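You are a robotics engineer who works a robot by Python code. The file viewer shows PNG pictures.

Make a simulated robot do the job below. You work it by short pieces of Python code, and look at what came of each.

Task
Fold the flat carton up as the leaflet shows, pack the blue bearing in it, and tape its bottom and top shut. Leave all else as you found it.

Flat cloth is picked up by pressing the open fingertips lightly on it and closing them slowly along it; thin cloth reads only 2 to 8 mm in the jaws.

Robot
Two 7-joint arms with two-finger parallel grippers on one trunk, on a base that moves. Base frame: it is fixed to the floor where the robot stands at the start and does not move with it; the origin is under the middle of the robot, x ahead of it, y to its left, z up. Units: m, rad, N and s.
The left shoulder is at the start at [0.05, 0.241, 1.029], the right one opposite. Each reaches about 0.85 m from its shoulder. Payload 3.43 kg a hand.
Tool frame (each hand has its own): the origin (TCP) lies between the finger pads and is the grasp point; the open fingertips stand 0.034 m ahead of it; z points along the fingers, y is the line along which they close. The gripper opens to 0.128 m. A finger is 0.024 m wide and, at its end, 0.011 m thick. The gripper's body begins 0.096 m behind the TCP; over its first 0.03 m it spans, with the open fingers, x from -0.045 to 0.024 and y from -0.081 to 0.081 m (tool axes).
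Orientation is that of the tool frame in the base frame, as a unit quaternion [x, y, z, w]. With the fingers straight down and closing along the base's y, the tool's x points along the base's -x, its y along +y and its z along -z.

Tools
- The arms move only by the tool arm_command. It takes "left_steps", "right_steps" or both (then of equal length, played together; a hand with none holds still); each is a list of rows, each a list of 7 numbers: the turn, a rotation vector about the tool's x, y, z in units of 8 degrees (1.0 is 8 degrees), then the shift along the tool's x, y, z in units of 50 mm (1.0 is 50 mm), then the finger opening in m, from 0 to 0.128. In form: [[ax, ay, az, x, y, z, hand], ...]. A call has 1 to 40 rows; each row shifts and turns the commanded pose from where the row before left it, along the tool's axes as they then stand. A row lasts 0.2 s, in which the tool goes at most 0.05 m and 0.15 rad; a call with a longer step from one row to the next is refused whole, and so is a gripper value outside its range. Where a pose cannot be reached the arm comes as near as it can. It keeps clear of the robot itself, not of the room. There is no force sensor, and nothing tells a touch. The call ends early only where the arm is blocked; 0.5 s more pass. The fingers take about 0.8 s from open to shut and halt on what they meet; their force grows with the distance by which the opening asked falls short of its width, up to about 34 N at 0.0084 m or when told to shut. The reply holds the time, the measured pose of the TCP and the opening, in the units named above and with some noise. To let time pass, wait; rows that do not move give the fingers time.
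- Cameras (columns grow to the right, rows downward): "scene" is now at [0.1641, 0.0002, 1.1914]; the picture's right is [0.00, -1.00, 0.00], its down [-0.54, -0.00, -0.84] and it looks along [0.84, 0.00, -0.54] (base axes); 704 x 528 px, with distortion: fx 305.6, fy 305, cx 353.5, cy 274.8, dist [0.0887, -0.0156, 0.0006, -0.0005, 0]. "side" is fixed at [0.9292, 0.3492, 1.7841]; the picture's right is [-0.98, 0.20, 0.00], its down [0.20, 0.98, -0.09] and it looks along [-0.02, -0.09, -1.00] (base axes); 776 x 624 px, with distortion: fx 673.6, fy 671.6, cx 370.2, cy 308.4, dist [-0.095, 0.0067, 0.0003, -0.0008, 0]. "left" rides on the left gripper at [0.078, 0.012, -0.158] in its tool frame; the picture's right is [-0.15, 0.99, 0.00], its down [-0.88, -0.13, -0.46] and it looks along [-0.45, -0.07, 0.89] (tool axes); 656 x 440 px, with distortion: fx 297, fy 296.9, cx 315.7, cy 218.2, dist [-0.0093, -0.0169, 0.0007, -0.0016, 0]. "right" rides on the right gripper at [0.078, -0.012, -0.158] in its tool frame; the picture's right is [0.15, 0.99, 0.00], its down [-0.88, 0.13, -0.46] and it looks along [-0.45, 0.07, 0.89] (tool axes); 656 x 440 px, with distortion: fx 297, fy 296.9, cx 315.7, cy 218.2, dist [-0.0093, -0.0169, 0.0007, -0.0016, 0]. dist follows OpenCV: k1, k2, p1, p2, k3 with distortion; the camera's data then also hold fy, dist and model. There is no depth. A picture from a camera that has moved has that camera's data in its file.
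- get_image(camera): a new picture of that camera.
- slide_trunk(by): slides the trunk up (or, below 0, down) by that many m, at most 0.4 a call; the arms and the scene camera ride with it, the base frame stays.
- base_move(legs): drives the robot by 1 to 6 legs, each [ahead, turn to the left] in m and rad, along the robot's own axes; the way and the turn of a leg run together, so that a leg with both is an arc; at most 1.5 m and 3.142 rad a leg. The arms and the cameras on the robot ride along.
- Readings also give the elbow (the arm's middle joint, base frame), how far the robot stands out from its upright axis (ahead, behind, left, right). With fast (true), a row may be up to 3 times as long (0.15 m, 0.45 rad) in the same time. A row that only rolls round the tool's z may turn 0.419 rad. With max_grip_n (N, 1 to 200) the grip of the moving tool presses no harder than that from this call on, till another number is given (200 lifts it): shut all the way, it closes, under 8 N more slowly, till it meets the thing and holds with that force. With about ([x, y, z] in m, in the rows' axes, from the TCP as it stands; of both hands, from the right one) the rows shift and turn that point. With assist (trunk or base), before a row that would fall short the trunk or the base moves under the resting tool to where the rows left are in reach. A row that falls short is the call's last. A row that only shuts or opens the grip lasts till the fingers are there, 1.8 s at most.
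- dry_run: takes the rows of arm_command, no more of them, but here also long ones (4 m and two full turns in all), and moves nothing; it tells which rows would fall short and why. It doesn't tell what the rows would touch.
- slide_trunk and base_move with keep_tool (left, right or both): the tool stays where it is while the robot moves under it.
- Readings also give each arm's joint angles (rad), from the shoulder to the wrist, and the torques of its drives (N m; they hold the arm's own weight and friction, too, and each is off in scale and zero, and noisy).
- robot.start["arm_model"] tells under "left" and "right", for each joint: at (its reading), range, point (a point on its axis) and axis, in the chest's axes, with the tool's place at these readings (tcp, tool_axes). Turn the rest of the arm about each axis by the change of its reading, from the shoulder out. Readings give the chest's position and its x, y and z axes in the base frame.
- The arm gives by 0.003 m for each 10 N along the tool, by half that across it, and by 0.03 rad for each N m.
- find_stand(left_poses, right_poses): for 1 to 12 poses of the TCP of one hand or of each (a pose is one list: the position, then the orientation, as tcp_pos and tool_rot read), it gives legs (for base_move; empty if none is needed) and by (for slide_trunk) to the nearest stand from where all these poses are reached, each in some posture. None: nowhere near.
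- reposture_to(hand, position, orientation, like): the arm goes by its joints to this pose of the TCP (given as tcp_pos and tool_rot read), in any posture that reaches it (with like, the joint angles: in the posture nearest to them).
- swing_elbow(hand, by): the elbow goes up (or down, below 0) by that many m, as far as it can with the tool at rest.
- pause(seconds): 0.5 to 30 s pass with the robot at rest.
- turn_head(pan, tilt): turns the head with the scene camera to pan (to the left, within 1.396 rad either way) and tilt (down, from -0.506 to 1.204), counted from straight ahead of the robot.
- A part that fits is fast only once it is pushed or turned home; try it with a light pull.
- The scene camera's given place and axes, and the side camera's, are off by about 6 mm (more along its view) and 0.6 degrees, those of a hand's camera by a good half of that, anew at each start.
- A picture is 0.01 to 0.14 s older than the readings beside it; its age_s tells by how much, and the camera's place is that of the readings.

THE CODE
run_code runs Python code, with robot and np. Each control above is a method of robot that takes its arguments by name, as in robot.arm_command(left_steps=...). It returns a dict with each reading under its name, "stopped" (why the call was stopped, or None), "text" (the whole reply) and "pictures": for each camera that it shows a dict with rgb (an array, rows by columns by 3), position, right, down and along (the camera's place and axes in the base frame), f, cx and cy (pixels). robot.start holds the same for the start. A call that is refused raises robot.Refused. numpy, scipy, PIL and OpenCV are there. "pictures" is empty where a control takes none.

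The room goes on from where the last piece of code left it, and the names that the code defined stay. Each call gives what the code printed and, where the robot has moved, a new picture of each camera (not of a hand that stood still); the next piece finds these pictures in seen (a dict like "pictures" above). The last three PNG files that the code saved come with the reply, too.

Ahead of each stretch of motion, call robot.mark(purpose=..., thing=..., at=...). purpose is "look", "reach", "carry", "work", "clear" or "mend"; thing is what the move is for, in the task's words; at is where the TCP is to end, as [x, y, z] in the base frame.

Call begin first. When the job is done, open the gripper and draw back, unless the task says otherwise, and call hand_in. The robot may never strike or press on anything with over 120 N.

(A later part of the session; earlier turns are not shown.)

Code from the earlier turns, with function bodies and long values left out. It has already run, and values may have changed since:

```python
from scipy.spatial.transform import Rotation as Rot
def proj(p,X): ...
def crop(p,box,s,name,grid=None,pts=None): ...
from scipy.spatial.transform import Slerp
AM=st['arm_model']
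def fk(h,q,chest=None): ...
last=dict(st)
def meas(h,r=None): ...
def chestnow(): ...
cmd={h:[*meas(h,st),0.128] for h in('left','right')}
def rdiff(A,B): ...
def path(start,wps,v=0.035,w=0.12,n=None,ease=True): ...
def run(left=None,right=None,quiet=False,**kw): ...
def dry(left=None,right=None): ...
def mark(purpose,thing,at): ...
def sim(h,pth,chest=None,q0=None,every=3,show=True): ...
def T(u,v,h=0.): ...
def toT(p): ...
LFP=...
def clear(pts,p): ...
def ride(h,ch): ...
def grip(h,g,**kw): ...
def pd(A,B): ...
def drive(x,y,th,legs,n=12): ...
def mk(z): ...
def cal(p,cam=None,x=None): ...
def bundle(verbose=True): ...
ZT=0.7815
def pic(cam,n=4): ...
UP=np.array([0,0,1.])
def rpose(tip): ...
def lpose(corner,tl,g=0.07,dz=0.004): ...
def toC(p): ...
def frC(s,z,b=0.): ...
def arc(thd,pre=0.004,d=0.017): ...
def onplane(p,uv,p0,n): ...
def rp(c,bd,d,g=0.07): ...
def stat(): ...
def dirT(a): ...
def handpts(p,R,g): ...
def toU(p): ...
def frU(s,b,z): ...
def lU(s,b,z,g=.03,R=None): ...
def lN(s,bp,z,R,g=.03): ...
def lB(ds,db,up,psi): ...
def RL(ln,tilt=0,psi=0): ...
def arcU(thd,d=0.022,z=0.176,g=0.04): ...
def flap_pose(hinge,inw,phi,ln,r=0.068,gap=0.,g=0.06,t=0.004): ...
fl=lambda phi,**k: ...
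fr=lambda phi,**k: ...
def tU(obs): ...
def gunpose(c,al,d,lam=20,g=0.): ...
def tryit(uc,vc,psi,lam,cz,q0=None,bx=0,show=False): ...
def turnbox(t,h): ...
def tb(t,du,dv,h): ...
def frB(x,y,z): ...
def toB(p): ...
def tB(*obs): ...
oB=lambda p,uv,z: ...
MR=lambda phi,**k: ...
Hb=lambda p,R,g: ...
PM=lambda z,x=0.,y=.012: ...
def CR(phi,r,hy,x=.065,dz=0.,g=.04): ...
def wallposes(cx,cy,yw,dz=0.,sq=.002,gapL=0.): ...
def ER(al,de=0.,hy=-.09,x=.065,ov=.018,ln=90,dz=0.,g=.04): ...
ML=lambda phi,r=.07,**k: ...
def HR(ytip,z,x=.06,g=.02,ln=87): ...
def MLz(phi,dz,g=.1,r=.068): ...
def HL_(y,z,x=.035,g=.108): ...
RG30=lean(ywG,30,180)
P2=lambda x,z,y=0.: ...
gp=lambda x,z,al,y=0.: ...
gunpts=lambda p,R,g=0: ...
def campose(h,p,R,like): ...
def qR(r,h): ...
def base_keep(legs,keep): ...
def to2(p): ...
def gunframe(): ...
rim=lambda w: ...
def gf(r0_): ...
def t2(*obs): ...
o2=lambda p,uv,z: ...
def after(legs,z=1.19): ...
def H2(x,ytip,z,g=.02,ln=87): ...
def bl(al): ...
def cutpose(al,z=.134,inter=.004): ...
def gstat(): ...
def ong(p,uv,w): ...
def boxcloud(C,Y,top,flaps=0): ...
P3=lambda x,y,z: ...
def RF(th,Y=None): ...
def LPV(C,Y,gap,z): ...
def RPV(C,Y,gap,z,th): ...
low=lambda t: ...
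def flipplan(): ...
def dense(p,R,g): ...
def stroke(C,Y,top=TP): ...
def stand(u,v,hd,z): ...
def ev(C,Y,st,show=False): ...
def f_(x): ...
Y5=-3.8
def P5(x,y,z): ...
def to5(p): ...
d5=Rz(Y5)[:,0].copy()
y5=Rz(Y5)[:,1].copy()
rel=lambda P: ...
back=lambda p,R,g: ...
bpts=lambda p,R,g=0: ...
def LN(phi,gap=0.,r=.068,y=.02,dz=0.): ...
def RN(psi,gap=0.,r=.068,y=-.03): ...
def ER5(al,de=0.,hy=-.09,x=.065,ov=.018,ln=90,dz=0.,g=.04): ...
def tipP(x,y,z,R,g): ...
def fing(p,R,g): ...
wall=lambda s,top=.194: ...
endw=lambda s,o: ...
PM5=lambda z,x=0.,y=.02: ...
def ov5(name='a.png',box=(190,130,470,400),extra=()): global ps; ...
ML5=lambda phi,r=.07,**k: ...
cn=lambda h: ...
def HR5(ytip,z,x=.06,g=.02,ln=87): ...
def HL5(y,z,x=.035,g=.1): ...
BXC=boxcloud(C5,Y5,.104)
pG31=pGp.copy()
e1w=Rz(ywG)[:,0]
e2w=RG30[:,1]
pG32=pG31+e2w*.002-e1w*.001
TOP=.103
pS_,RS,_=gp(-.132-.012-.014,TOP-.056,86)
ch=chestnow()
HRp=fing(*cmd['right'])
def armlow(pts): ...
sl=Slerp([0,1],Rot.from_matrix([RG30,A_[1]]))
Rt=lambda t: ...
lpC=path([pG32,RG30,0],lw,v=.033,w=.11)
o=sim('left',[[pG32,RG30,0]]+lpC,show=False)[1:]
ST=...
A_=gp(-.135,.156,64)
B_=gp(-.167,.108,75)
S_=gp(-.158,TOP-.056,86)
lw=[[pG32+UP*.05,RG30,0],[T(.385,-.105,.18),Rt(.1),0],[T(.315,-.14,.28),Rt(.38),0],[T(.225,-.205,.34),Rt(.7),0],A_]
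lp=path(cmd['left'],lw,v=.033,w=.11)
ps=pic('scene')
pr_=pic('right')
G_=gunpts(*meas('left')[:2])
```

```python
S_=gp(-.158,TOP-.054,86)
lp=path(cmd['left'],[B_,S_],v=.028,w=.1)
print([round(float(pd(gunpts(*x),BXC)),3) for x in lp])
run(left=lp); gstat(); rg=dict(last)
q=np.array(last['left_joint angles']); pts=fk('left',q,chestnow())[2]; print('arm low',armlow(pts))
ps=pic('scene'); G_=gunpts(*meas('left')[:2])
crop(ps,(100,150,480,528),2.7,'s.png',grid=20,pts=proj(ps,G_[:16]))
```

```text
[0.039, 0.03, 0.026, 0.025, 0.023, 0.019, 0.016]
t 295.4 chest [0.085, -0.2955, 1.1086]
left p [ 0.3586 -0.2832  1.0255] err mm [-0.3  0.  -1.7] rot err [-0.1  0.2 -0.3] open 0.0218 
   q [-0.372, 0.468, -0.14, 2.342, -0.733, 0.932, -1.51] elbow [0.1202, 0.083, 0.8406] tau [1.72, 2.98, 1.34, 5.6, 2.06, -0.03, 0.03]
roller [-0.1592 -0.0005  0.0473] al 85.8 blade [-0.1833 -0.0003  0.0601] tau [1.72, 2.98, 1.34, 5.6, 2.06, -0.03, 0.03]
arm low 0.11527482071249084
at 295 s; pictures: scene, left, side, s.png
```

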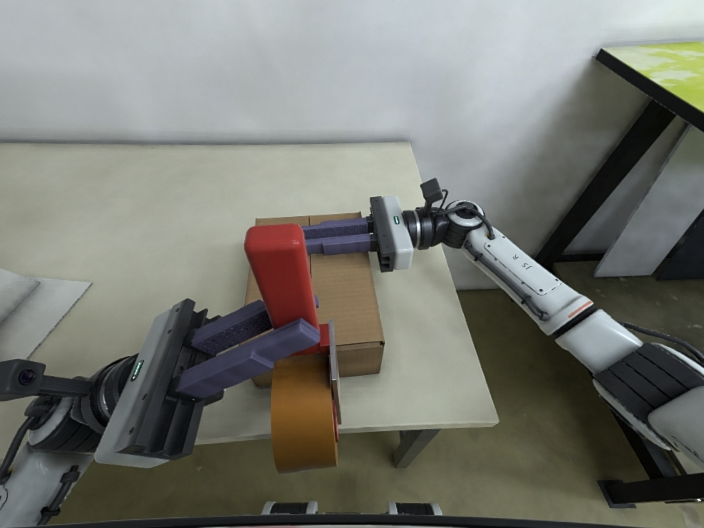

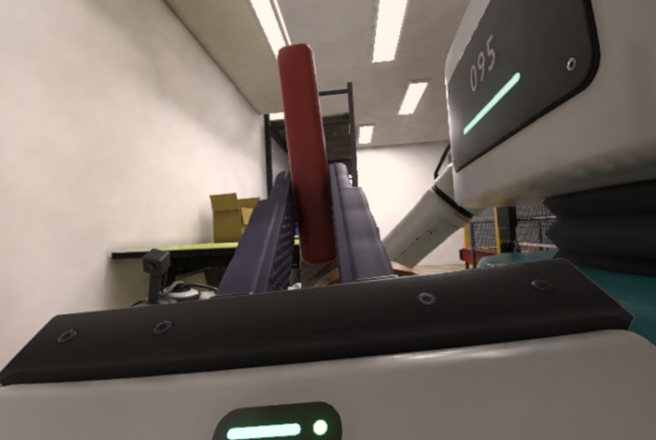

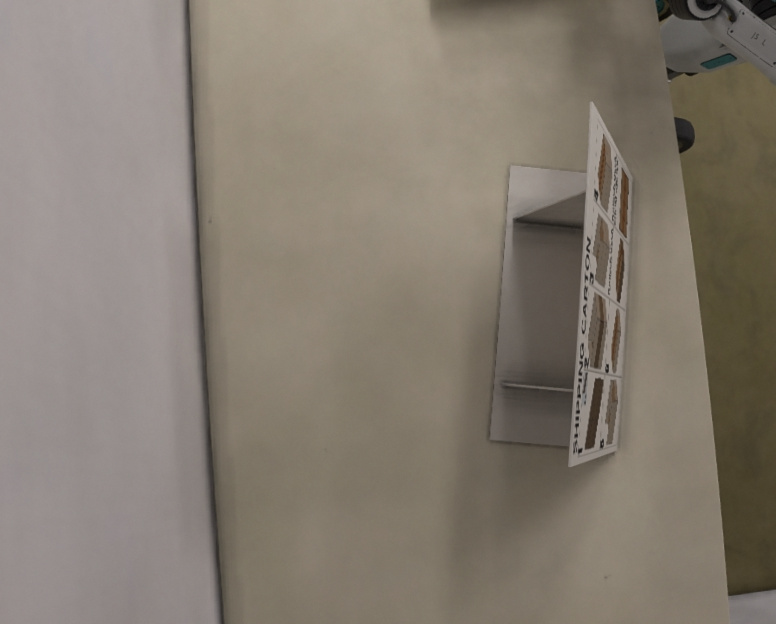

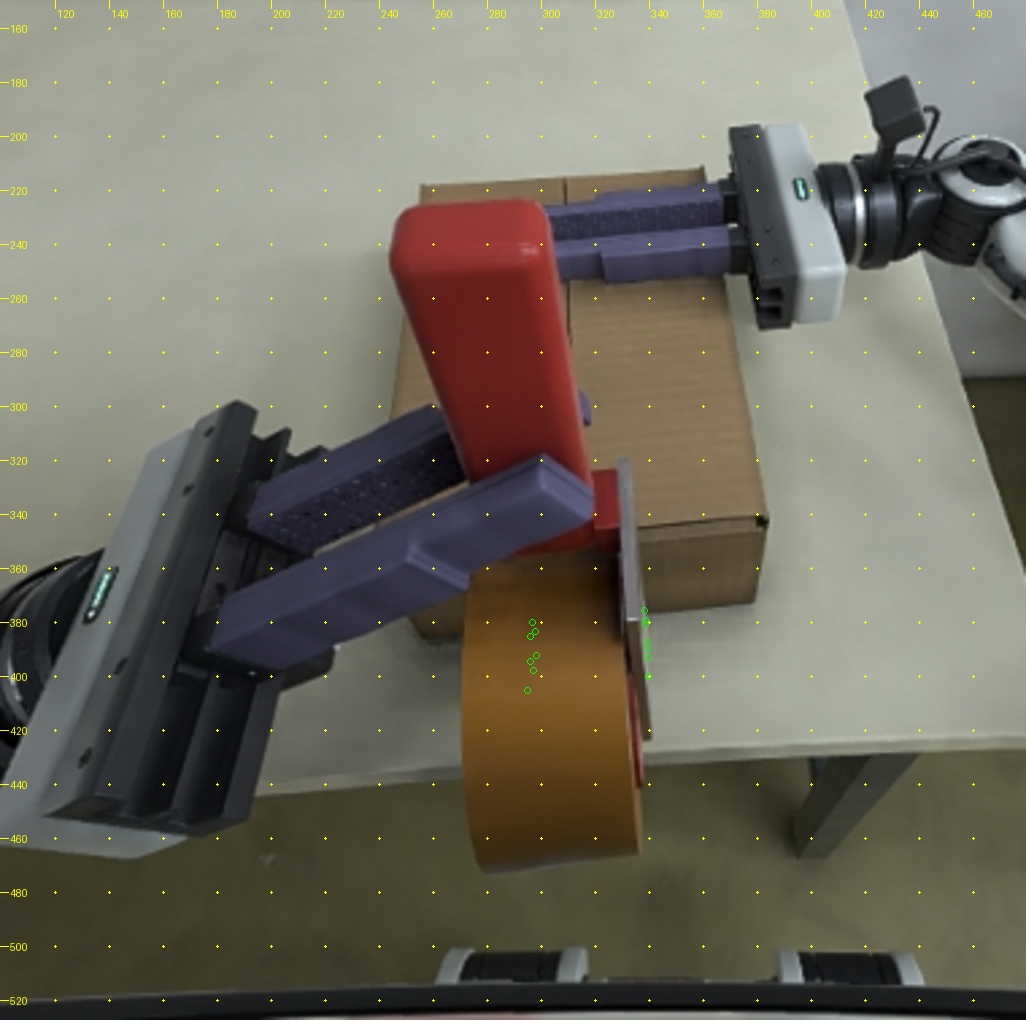

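```python
mark("work","tape along the top seam of the carton",gp(.144,TOP-.058,35)[0])
z0=TOP-.055
run(left=[gp(-.151,z0,86),gp(-.143,z0,86.5),gp(-.137,z0,87.5),gp(-.133,z0,88.5,.001)],quiet=True)
gstat(); print(gf(rg),'right',cn('right'))
```

```text
roller [-0.1441 -0.0011  0.0463] al 85.7 blade [-0.1682 -0.0009  0.0592] tau [4.12, 1.8, 4.45, 4.75, 1.25, -0.93, -0.98]
(array([-5.6, -2.4, -0.9]), np.float64(-1.01)) right [0.0542 0.0198 0.1021]
at 296 s; pictures: scene, left, side
```

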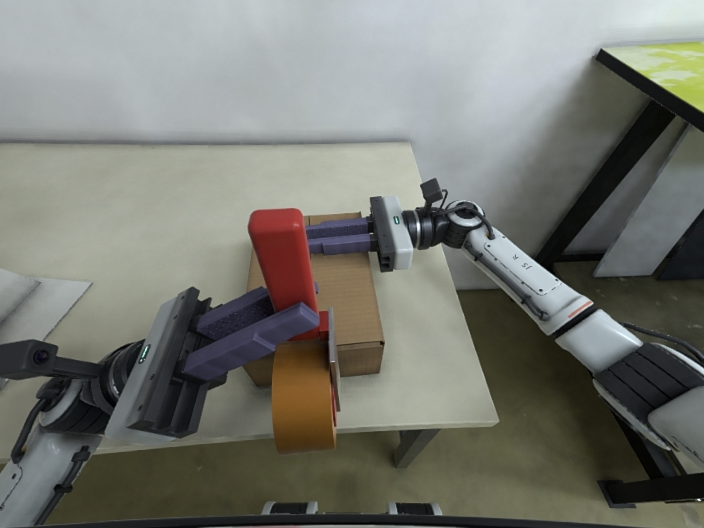

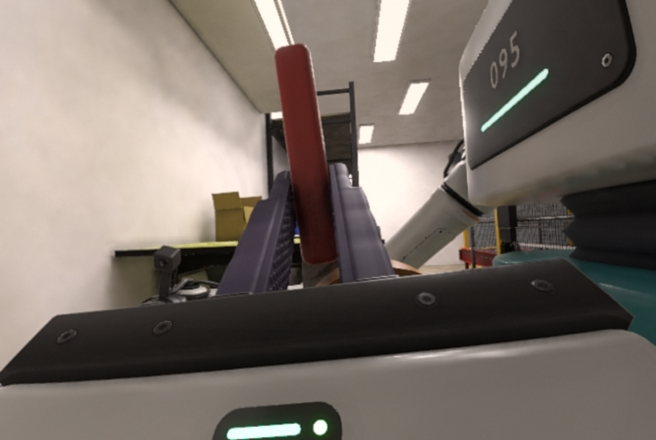

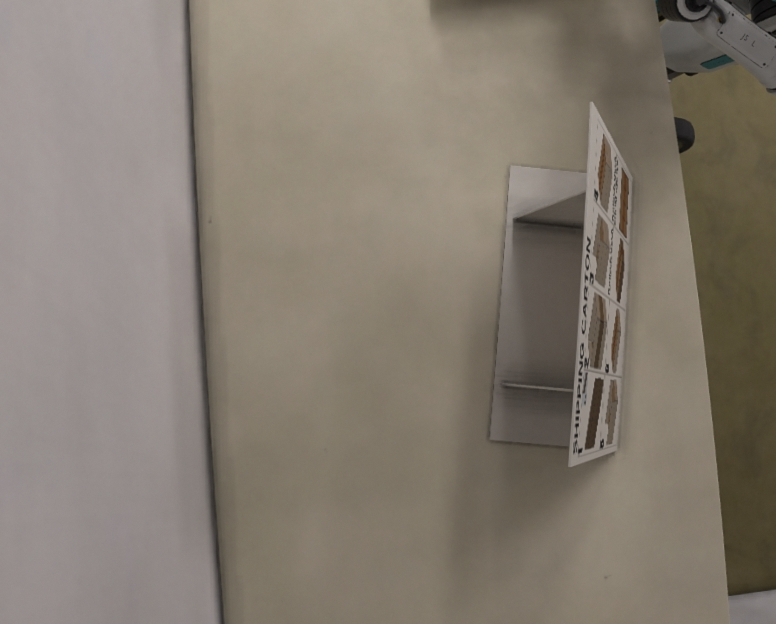

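```python
W_=[(-.133,.056,88.5),(-.1335,.069,88.5),(-.134,.083,88.5),(-.1345,.096,88),(-.135,.106,86),(-.133,.1135,82),(-.127,.1165,77),(-.118,.1145,71),(-.106,.1115,64),(-.091,.1095,58),(-.074,.1085,54.5),(-.056,.1085,53),(-.038,.1085,52),(-.025,.1085,51.5),(-.02,.1085,51)]
lp=[gp(x,z,a,.001) for x,z,a in W_]
print(min(pd(gunpts(*x),HRp) for x in lp),min(pd(fing(p,R,.022),BXC) for p,R,g in lp))
assert dry(left=lp)
run(left=lp); gstat(); print('right',cn('right'))
ps=pic('scene'); pr_=pic('right')
crop(ps,(190,150,440,420),4,'s.png',grid=20,pts=proj(ps,np.array([P5(x,y,.103) for x in(-.128,.128) for y in(-.09,0,.09)]+[P5(-.132,y,.004) for y in(-.092,.092)]))); crop(pr_,(0,40,400,300),2.8,'r.png',grid=40)
```

```text
0.034230783018140906 0.04201192239848164
dry 15 rows: every row is in reach
t 299.9 chest [0.0847, -0.2955, 1.1086]
left p [ 0.6149 -0.2988  1.0638] err mm [2.6 0.2 2.7] rot err [-0.3  1.9 -0.1] open 0.0223 
   q [0.408, 0.613, -0.405, 1.85, -0.653, 0.536, -0.723] elbow [0.3239, 0.0846, 0.8778] tau [6.2, 4.76, 3.93, 2.4, -0.81, 0.19, -0.7]
roller [-0.0229  0.0002  0.1146] al 49.1 blade [-0.0347  0.0004  0.1393] tau [6.2, 4.76, 3.93, 2.4, -0.81, 0.19, -0.7]
right [0.0541 0.0199 0.1021]
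at 300 s; pictures: scene, left, side, s.png, r.png
```

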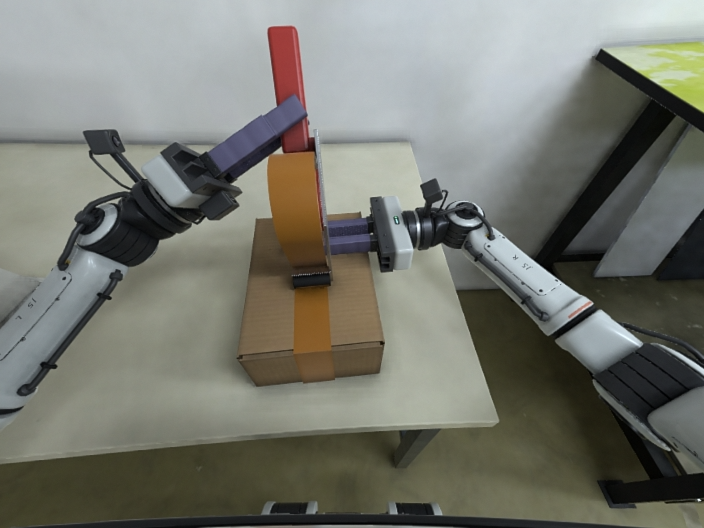

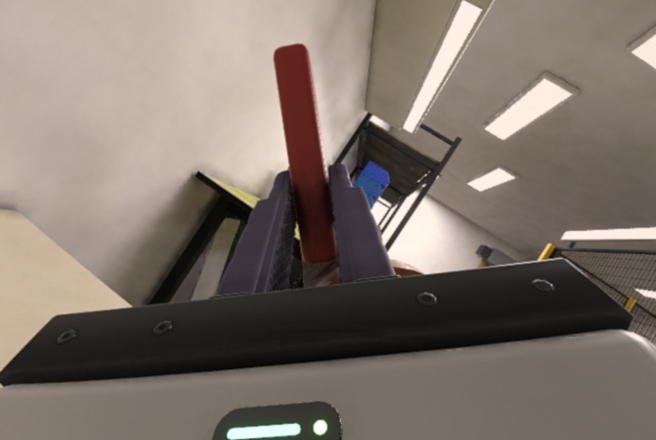

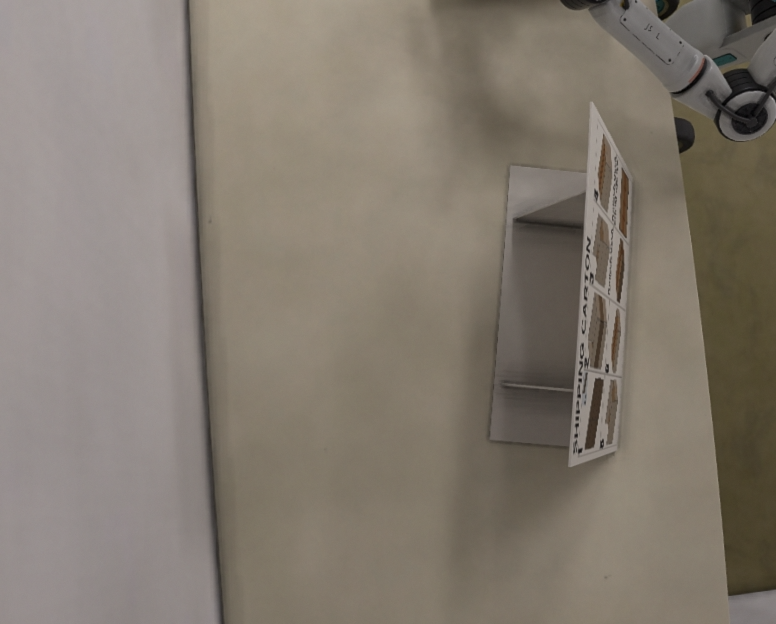

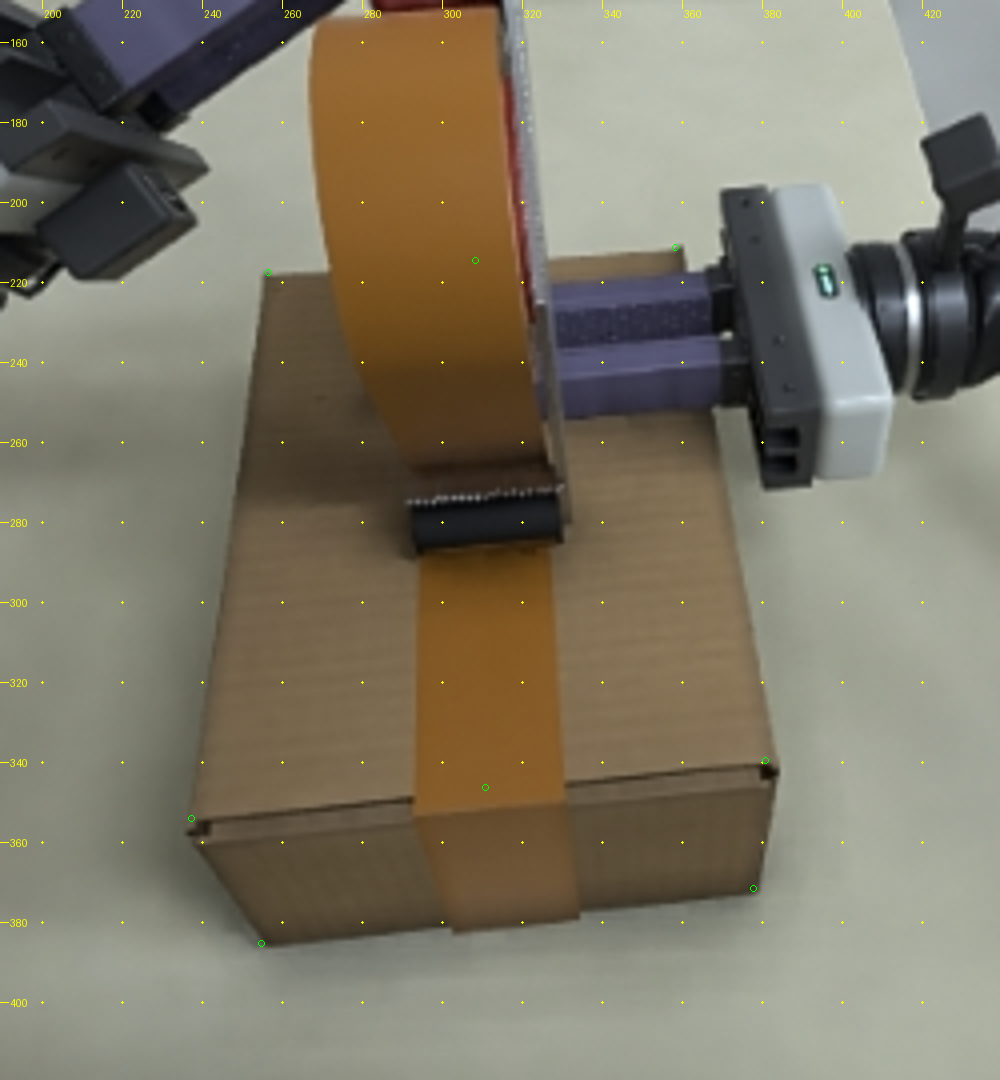

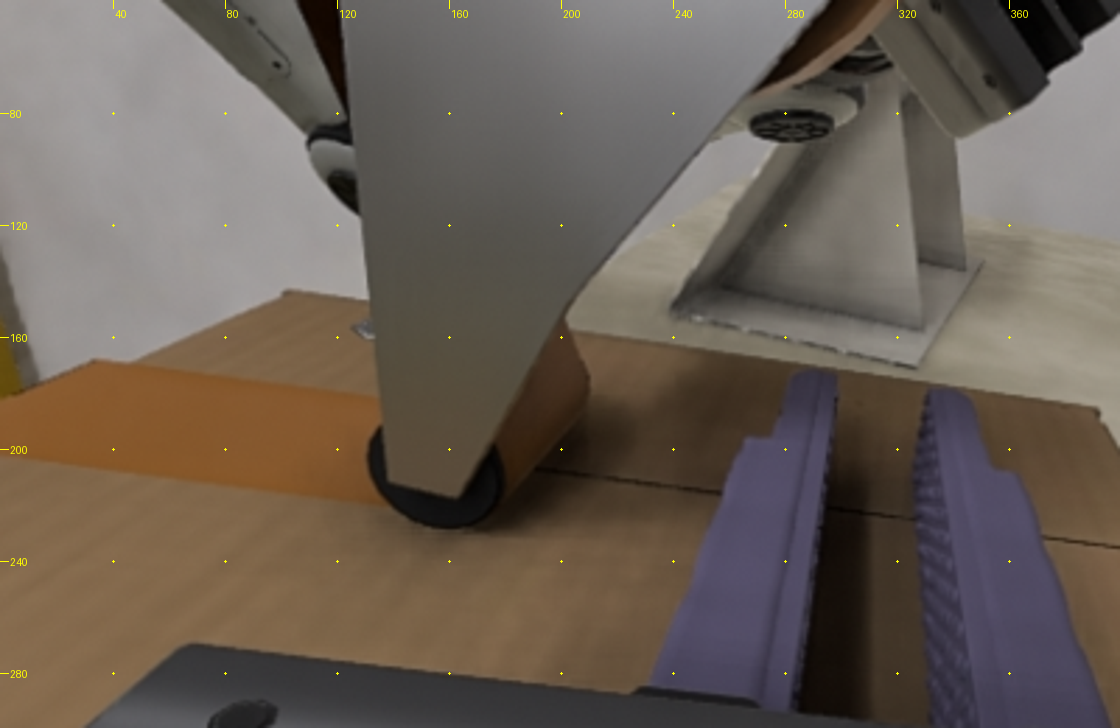

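```python
rg3=dict(last)
rp_=[HR5(.019,.101,.053),HR5(.015,.109,.053),HR5(-.002,.111,.053,.02,86.5),HR5(-.024,.111,.053,.02,86),HR5(-.042,.109,.053,.02,85),HR5(-.047,.103,.053,.02,85),HR5(-.047,.097,.053,.02,85),HR5(-.047,.092,.053,.02,85)]
xs=[-.013,.001,.019,.039,.059,.079,.097,.112,.121]
lp=[cmd['left']]*8+[gp(x,.1085,np.interp(x,[-.02,.125],[51,43]),.001) for x in xs]
HR2=fing(*rp_[-1]); print(min(pd(gunpts(*x),HR2) for x in lp),min(pd(fing(p,R,.022),HR2) for p,R,g in lp))
assert dry(left=lp,right=rp_)
run(left=lp,right=rp_); gstat(); print('right',cn('right'))
ps=pic('scene'); pr_=pic('right')
crop(ps,(190,130,440,400),4,'s.png',grid=20,pts=proj(ps,np.array([P5(x,y,.103) for x in(-.128,.128) for y in(-.09,0,.09)]+[P5(-.132,y,.004) for y in(-.092,.092)]))); crop(pr_,(200,40,600,300),2.8,'r.png',grid=40,pts=proj(pr_,np.array([P5(.132,y,.099) for y in(-.09,-.05,0,.05,.09)])))
```

```text
0.013385855838389978 0.12568903406541077
dry 17 rows: every row is in reach
t 303.6 chest [0.0854, -0.2953, 1.1076]
left p [ 0.7769 -0.3098  1.0503] err mm [1.7 0.1 4.2] rot err [-0.2  1.5 -0.4] open 0.0223 
   q [0.853, 0.386, -0.497, 1.063, -0.642, 0.836, -0.723] elbow [0.4224, -0.0017, 0.9277] tau [8.98, 2.55, 3.01, 3.09, -0.09, 0.03, -0.65]
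right p [ 0.5818 -0.3892  0.8989] err mm [ 1.2  0.8 10.5] rot err [ 1.9 -0.5 -0.3] open 0.02 
   q [0.742, 0.443, -0.745, 1.246, -0.885, 1.218, -1.497] elbow [0.2737, -0.6959, 0.9073] tau [4.48, 3.39, -0.82, 0.16, -4.19, 0.31, -0.17]
roller [0.1187 0.001  0.1159] al 41.8 blade [0.1103 0.0012 0.1418] tau [8.98, 2.55, 3.01, 3.09, -0.09, 0.03, -0.65]
right [ 0.0544 -0.0457  0.1036]
at 304 s; pictures: scene, right, left, side, s.png, r.png
```

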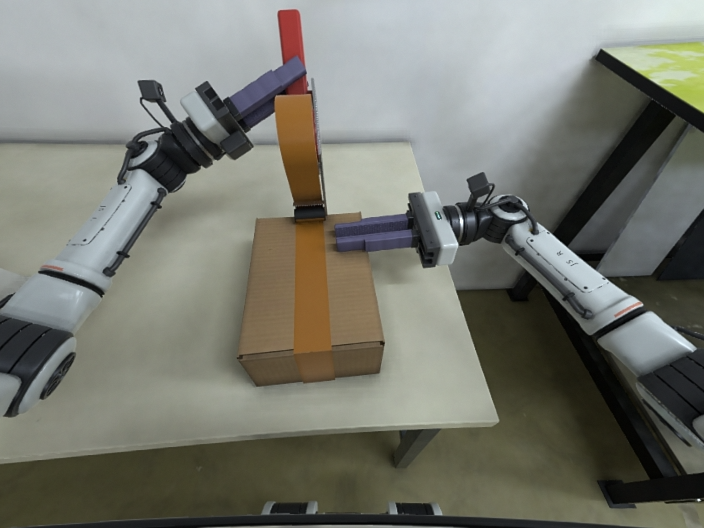

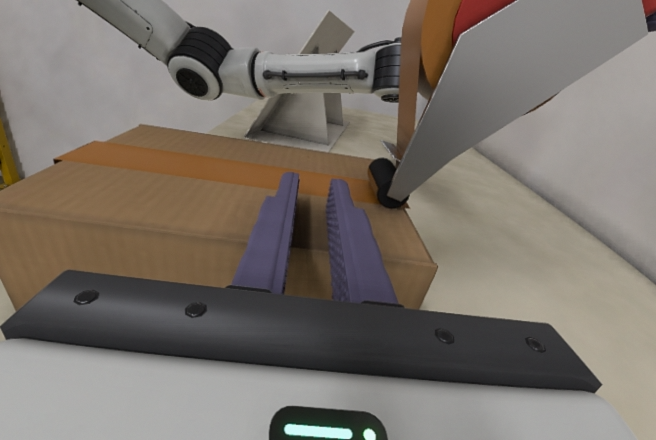

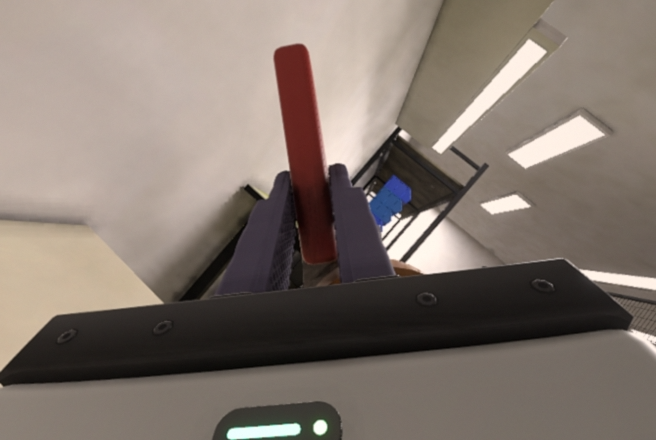

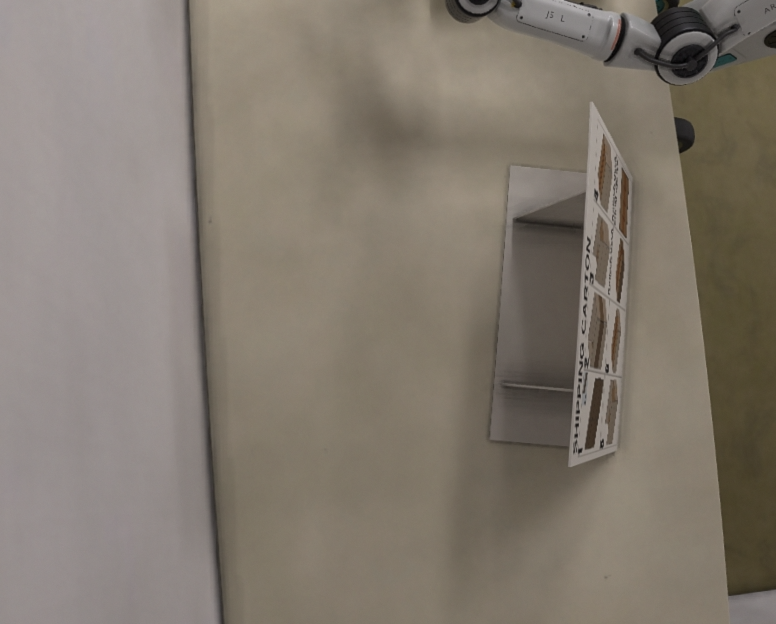

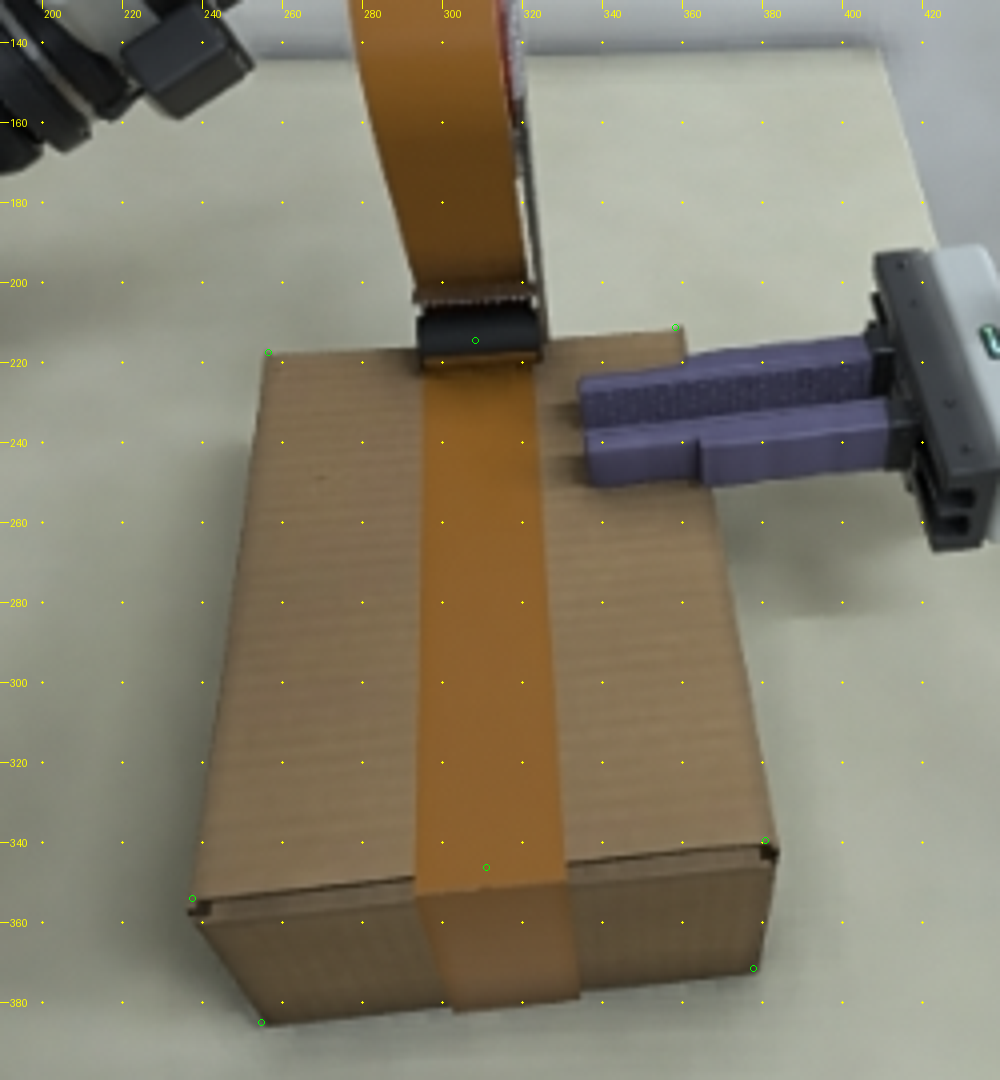

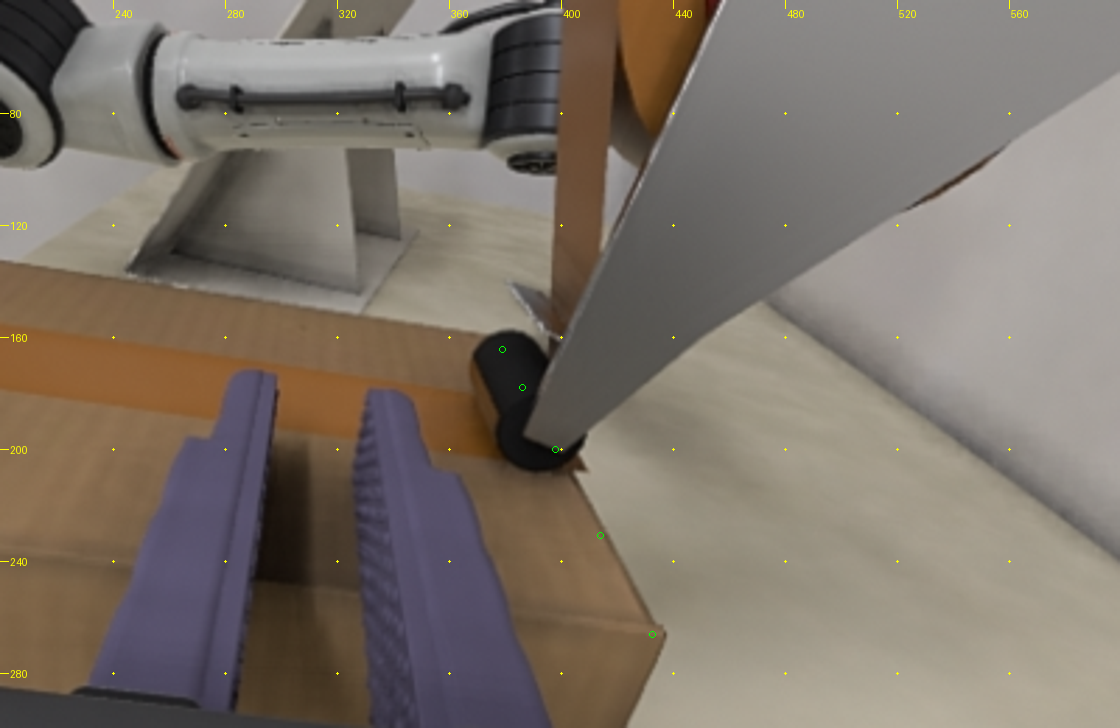

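```python
W_=[(.130,.110,42),(.139,.109,40.5),(.146,.105,39),(.147,.098,37.5),(.144,.089,36),(.141,.077,35),(.140,.063,35),(.140,.051,35),(.140,.045,35)]
lp=[gp(x,z,a,.001) for x,z,a in W_]
print('low',min(fing(p,R,.022)[:,2].min() for p,R,g in lp)-ZT,'hand-box',min(pd(fing(p,R,.022),BXC) for p,R,g in lp))
o=sim('left',lp,every=4); print([float(clear(x[1],y[0])) for x,y in zip(o,lp)],[round(float(armlow(x[1])),3) for x in o])
assert dry(left=lp)
run(left=lp); gstat(); print('right',cn('right'))
ps=pic('scene'); pr_=pic('right')
crop(ps,(190,130,440,400),4,'s.png',grid=20,pts=proj(ps,np.array([P5(x,y,.103) for x in(-.128,.128) for y in(-.09,0,.09)]+[P5(-.132,y,.004) for y in(-.092,.092)]))); crop(pr_,(300,60,600,330),3.6,'r.png',grid=40,pts=proj(pr_,np.array([P5(.132,y,.099) for y in(-.09,-.05,0,.05,.09)])))
```

```text
low 0.050518640727528985 hand-box 0.06053834769012651
0 [ 0.89  0.36 -0.5   0.98 -0.64  0.87 -0.75] err 0.000 0.00 elbow [ 0.43 -0.01  0.94] wrist [ 0.71 -0.1   0.97]
4 [ 0.97  0.29 -0.51  0.73 -0.64  0.95 -0.76] err 0.000 0.00 elbow [ 0.44 -0.03  0.95] wrist [ 0.74 -0.1   0.94]
8 [ 0.95  0.24 -0.49  0.58 -0.62  1.04 -0.86] err 0.000 0.00 elbow [ 0.44 -0.05  0.95] wrist [ 0.73 -0.1   0.9 ]
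[0.155, 0.159, 0.163, 0.166, 0.167, 0.169, 0.172, 0.176, 0.178] [0.155, 0.164, 0.171, 0.169, 0.159, 0.147, 0.133, 0.121, 0.115]
dry 9 rows: every row is in reach
t 305.7 chest [0.0871, -0.296, 1.1084]
left p [ 0.8155 -0.3122  0.9628] err mm [ 0.3  0.3 -0.9] rot err [-0.  -1.2  0.1] open 0.0217 
   q [0.969, 0.232, -0.487, 0.534, -0.616, 1.073, -0.902] elbow [0.446, -0.0505, 0.9486] tau [11.35, 0.94, 2.09, 5.27, 2.01, 1.49, 0.65]
roller [0.1433 0.0014 0.041 ] al 36.2 blade [0.1374 0.0013 0.0677] tau [11.35, 0.94, 2.09, 5.27, 2.01, 1.49, 0.65]
right [ 0.0549 -0.0466  0.1025]
at 306 s; pictures: scene, left, side, s.png, r.png
```

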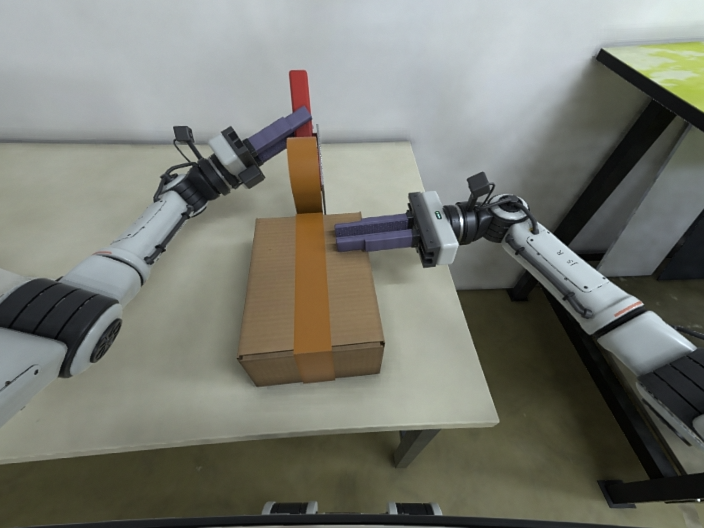

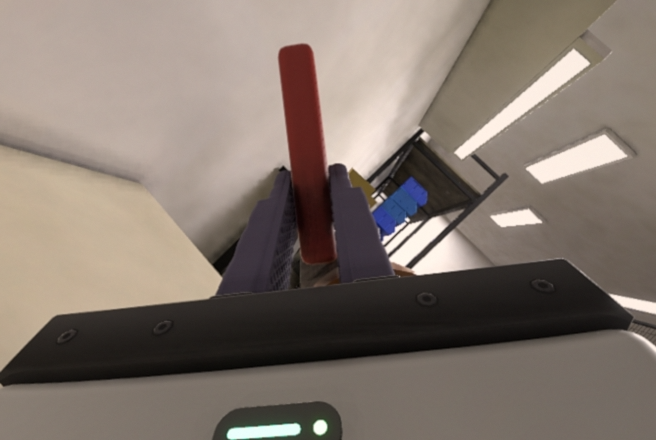

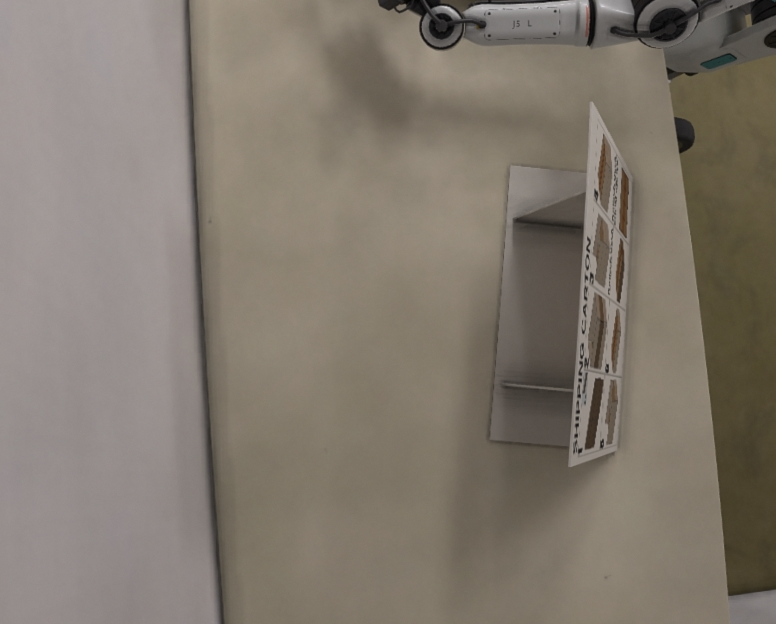

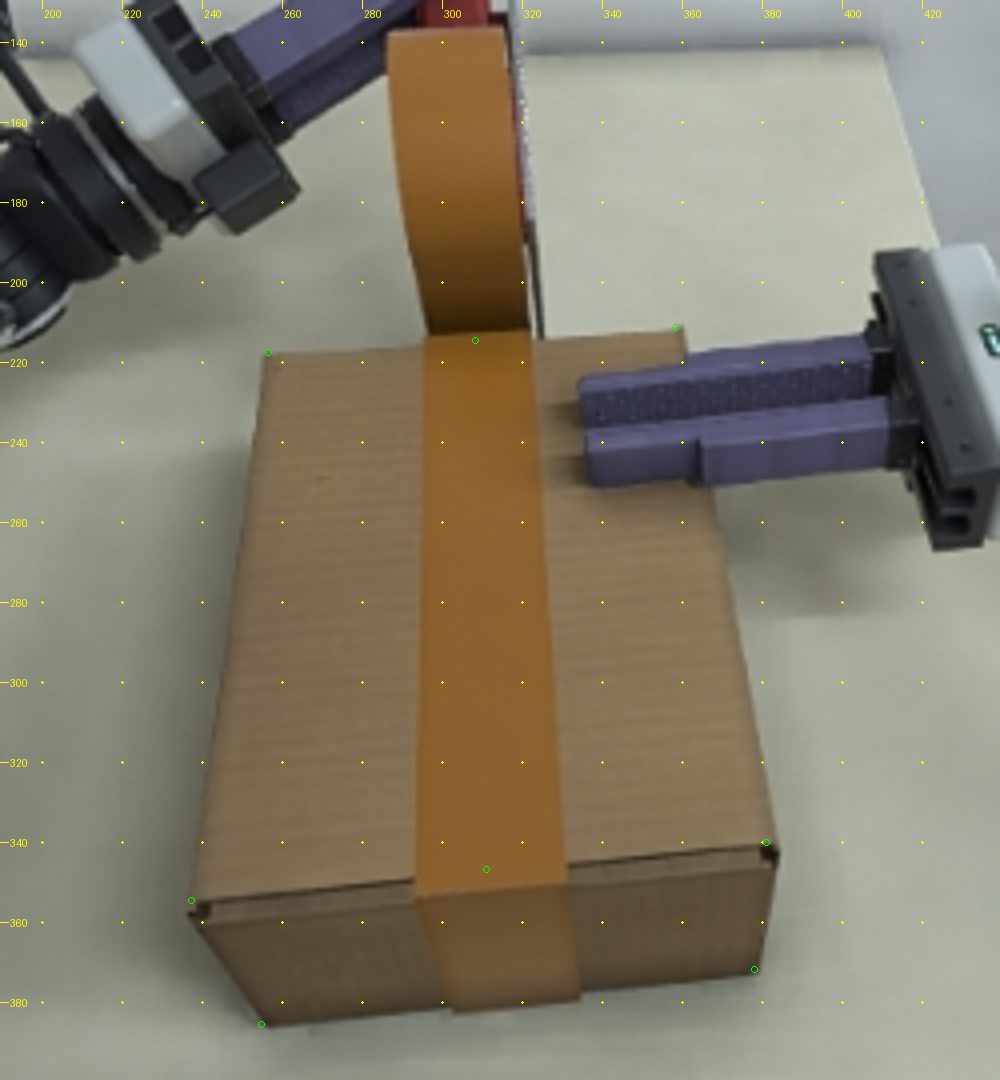

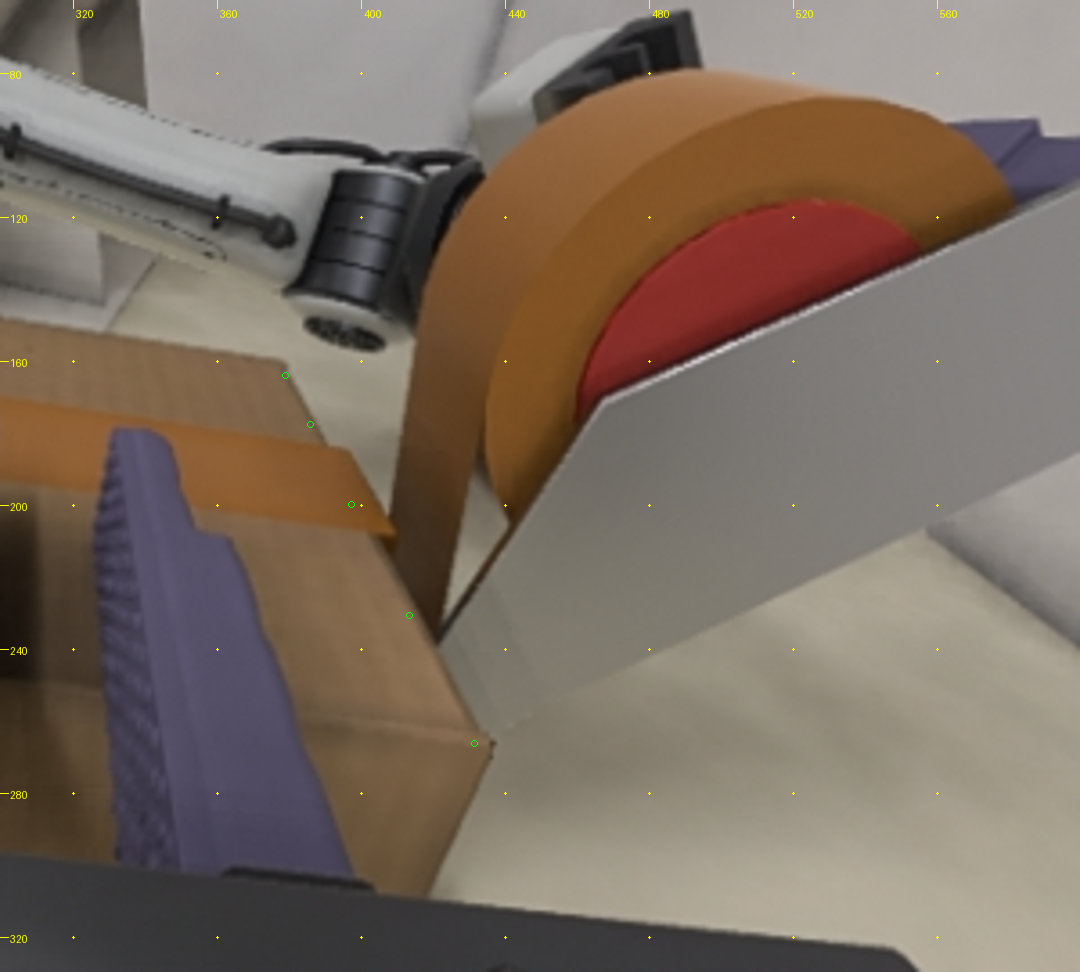

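```python
XW=.1433-.012
cp_=lambda al: gp(XW+max(.012,-bl(al))-.004,.045,al,.001)
mark("work","cut the tape at the far wall with the gun's blade",cp_(62)[0])
lp=[cp_(a) for a in(40,46,52,57,61,62.5)]
assert dry(left=lp)
run(left=lp); gstat(); print('right',cn('right'))
pr_=pic('right'); crop(pr_,(300,40,600,330),3.6,'r.png',grid=40)
```

```text
dry 6 rows: every row is in reach
t 307.3 chest [0.087, -0.296, 1.1085]
left p [ 0.744  -0.3072  1.0185] err mm [3.7 0.3 4.7] rot err [-0.4 -2.1  0.2] open 0.0218 
   q [0.796, 0.288, -0.377, 0.909, -0.607, 1.138, -1.237] elbow [0.4154, -0.0256, 0.9142] tau [7.33, 0.53, -0.02, 4.41, 0.67, 2.23, 0.77]
roller [0.1551 0.0005 0.0476] al 64.6 blade [0.1372 0.0005 0.0682] tau [7.33, 0.53, -0.02, 4.41, 0.67, 2.23, 0.77]
right [ 0.0552 -0.0468  0.1026]
at 307 s; pictures: scene, left, side, r.png
```

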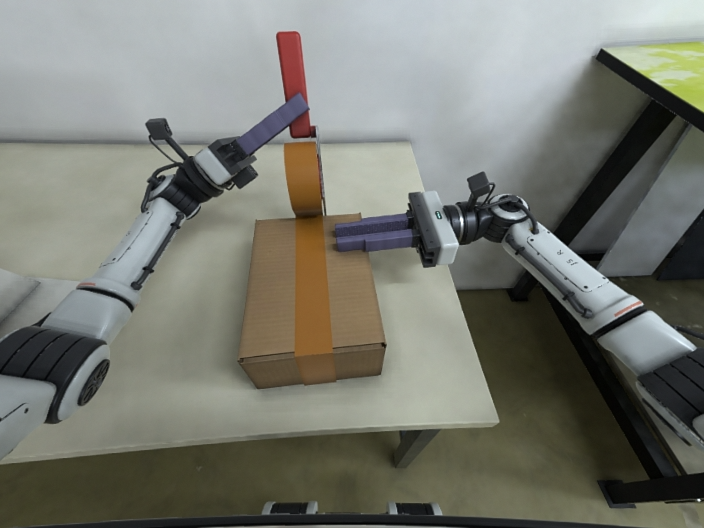

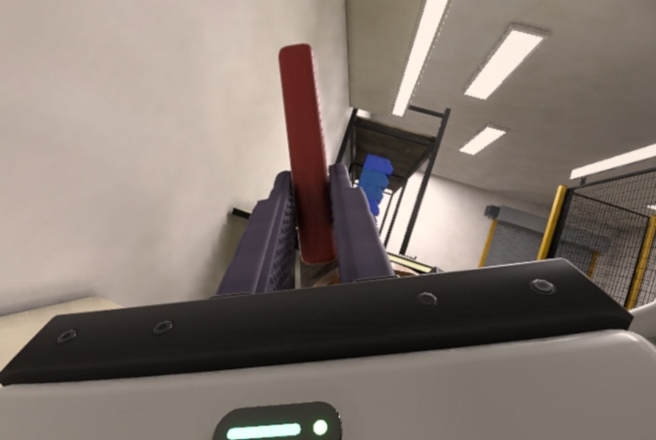

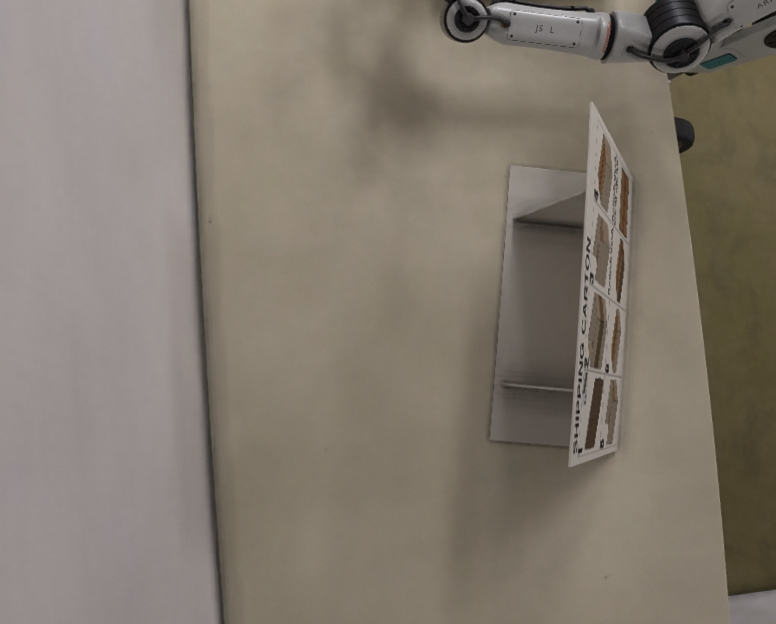

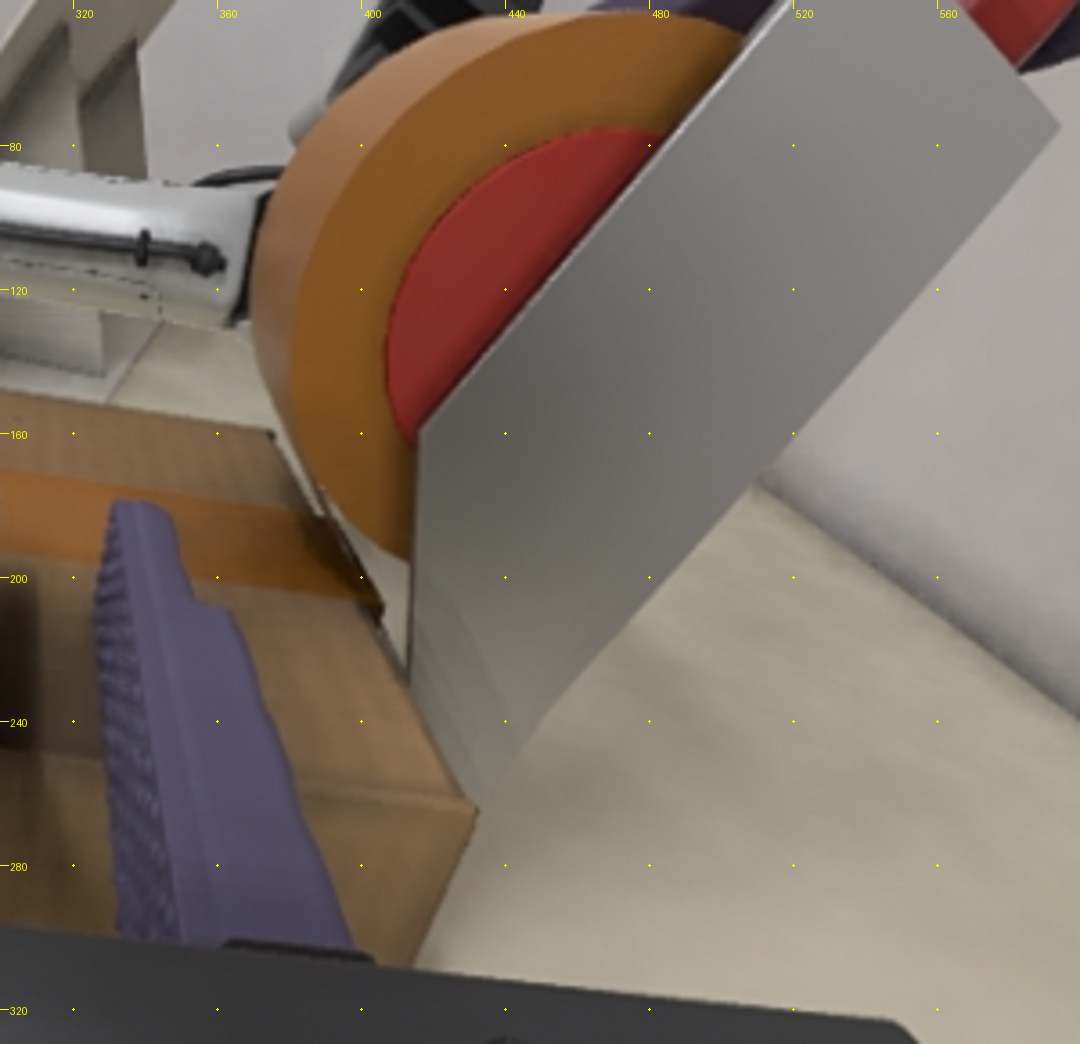

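```python
lp=[gp(.152,.047,61,.001),gp(.160,.050,59,.001),gp(.170,.054,57,.001),gp(.179,.058,56,.001),gp(.183,.060,56,.001)]
assert dry(left=lp)
mark("clear","carton; draw the tape gun off",lp[-1][0])
run(left=lp); gstat(); print('right',cn('right'))
pr_=pic('right'); ps=pic('scene'); crop(pr_,(300,40,600,330),3.6,'r.png',grid=40); crop(ps,(230,110,400,260),6,'s.png',grid=20)
```

```text
dry 5 rows: every row is in reach
t 309.4 chest [0.0867, -0.296, 1.1084]
left p [ 0.7987 -0.3126  1.0186] err mm [-0.9 -1.1 -1.9] rot err [-0.   0.2 -0.2] open 0.0217 
   q [1.028, 0.206, -0.417, 0.496, -0.614, 1.223, -1.178] elbow [0.4536, -0.0584, 0.9684] tau [13.54, 1.33, 3.08, 5.47, 2.56, 0.46, 0.12]
roller [0.1815 0.0001 0.0584] al 55.8 blade [0.167  0.0002 0.0815] tau [13.54, 1.33, 3.08, 5.47, 2.56, 0.46, 0.12]
right [ 0.0547 -0.0464  0.1025]
at 309 s; pictures: scene, left, side, r.png, s.png
```

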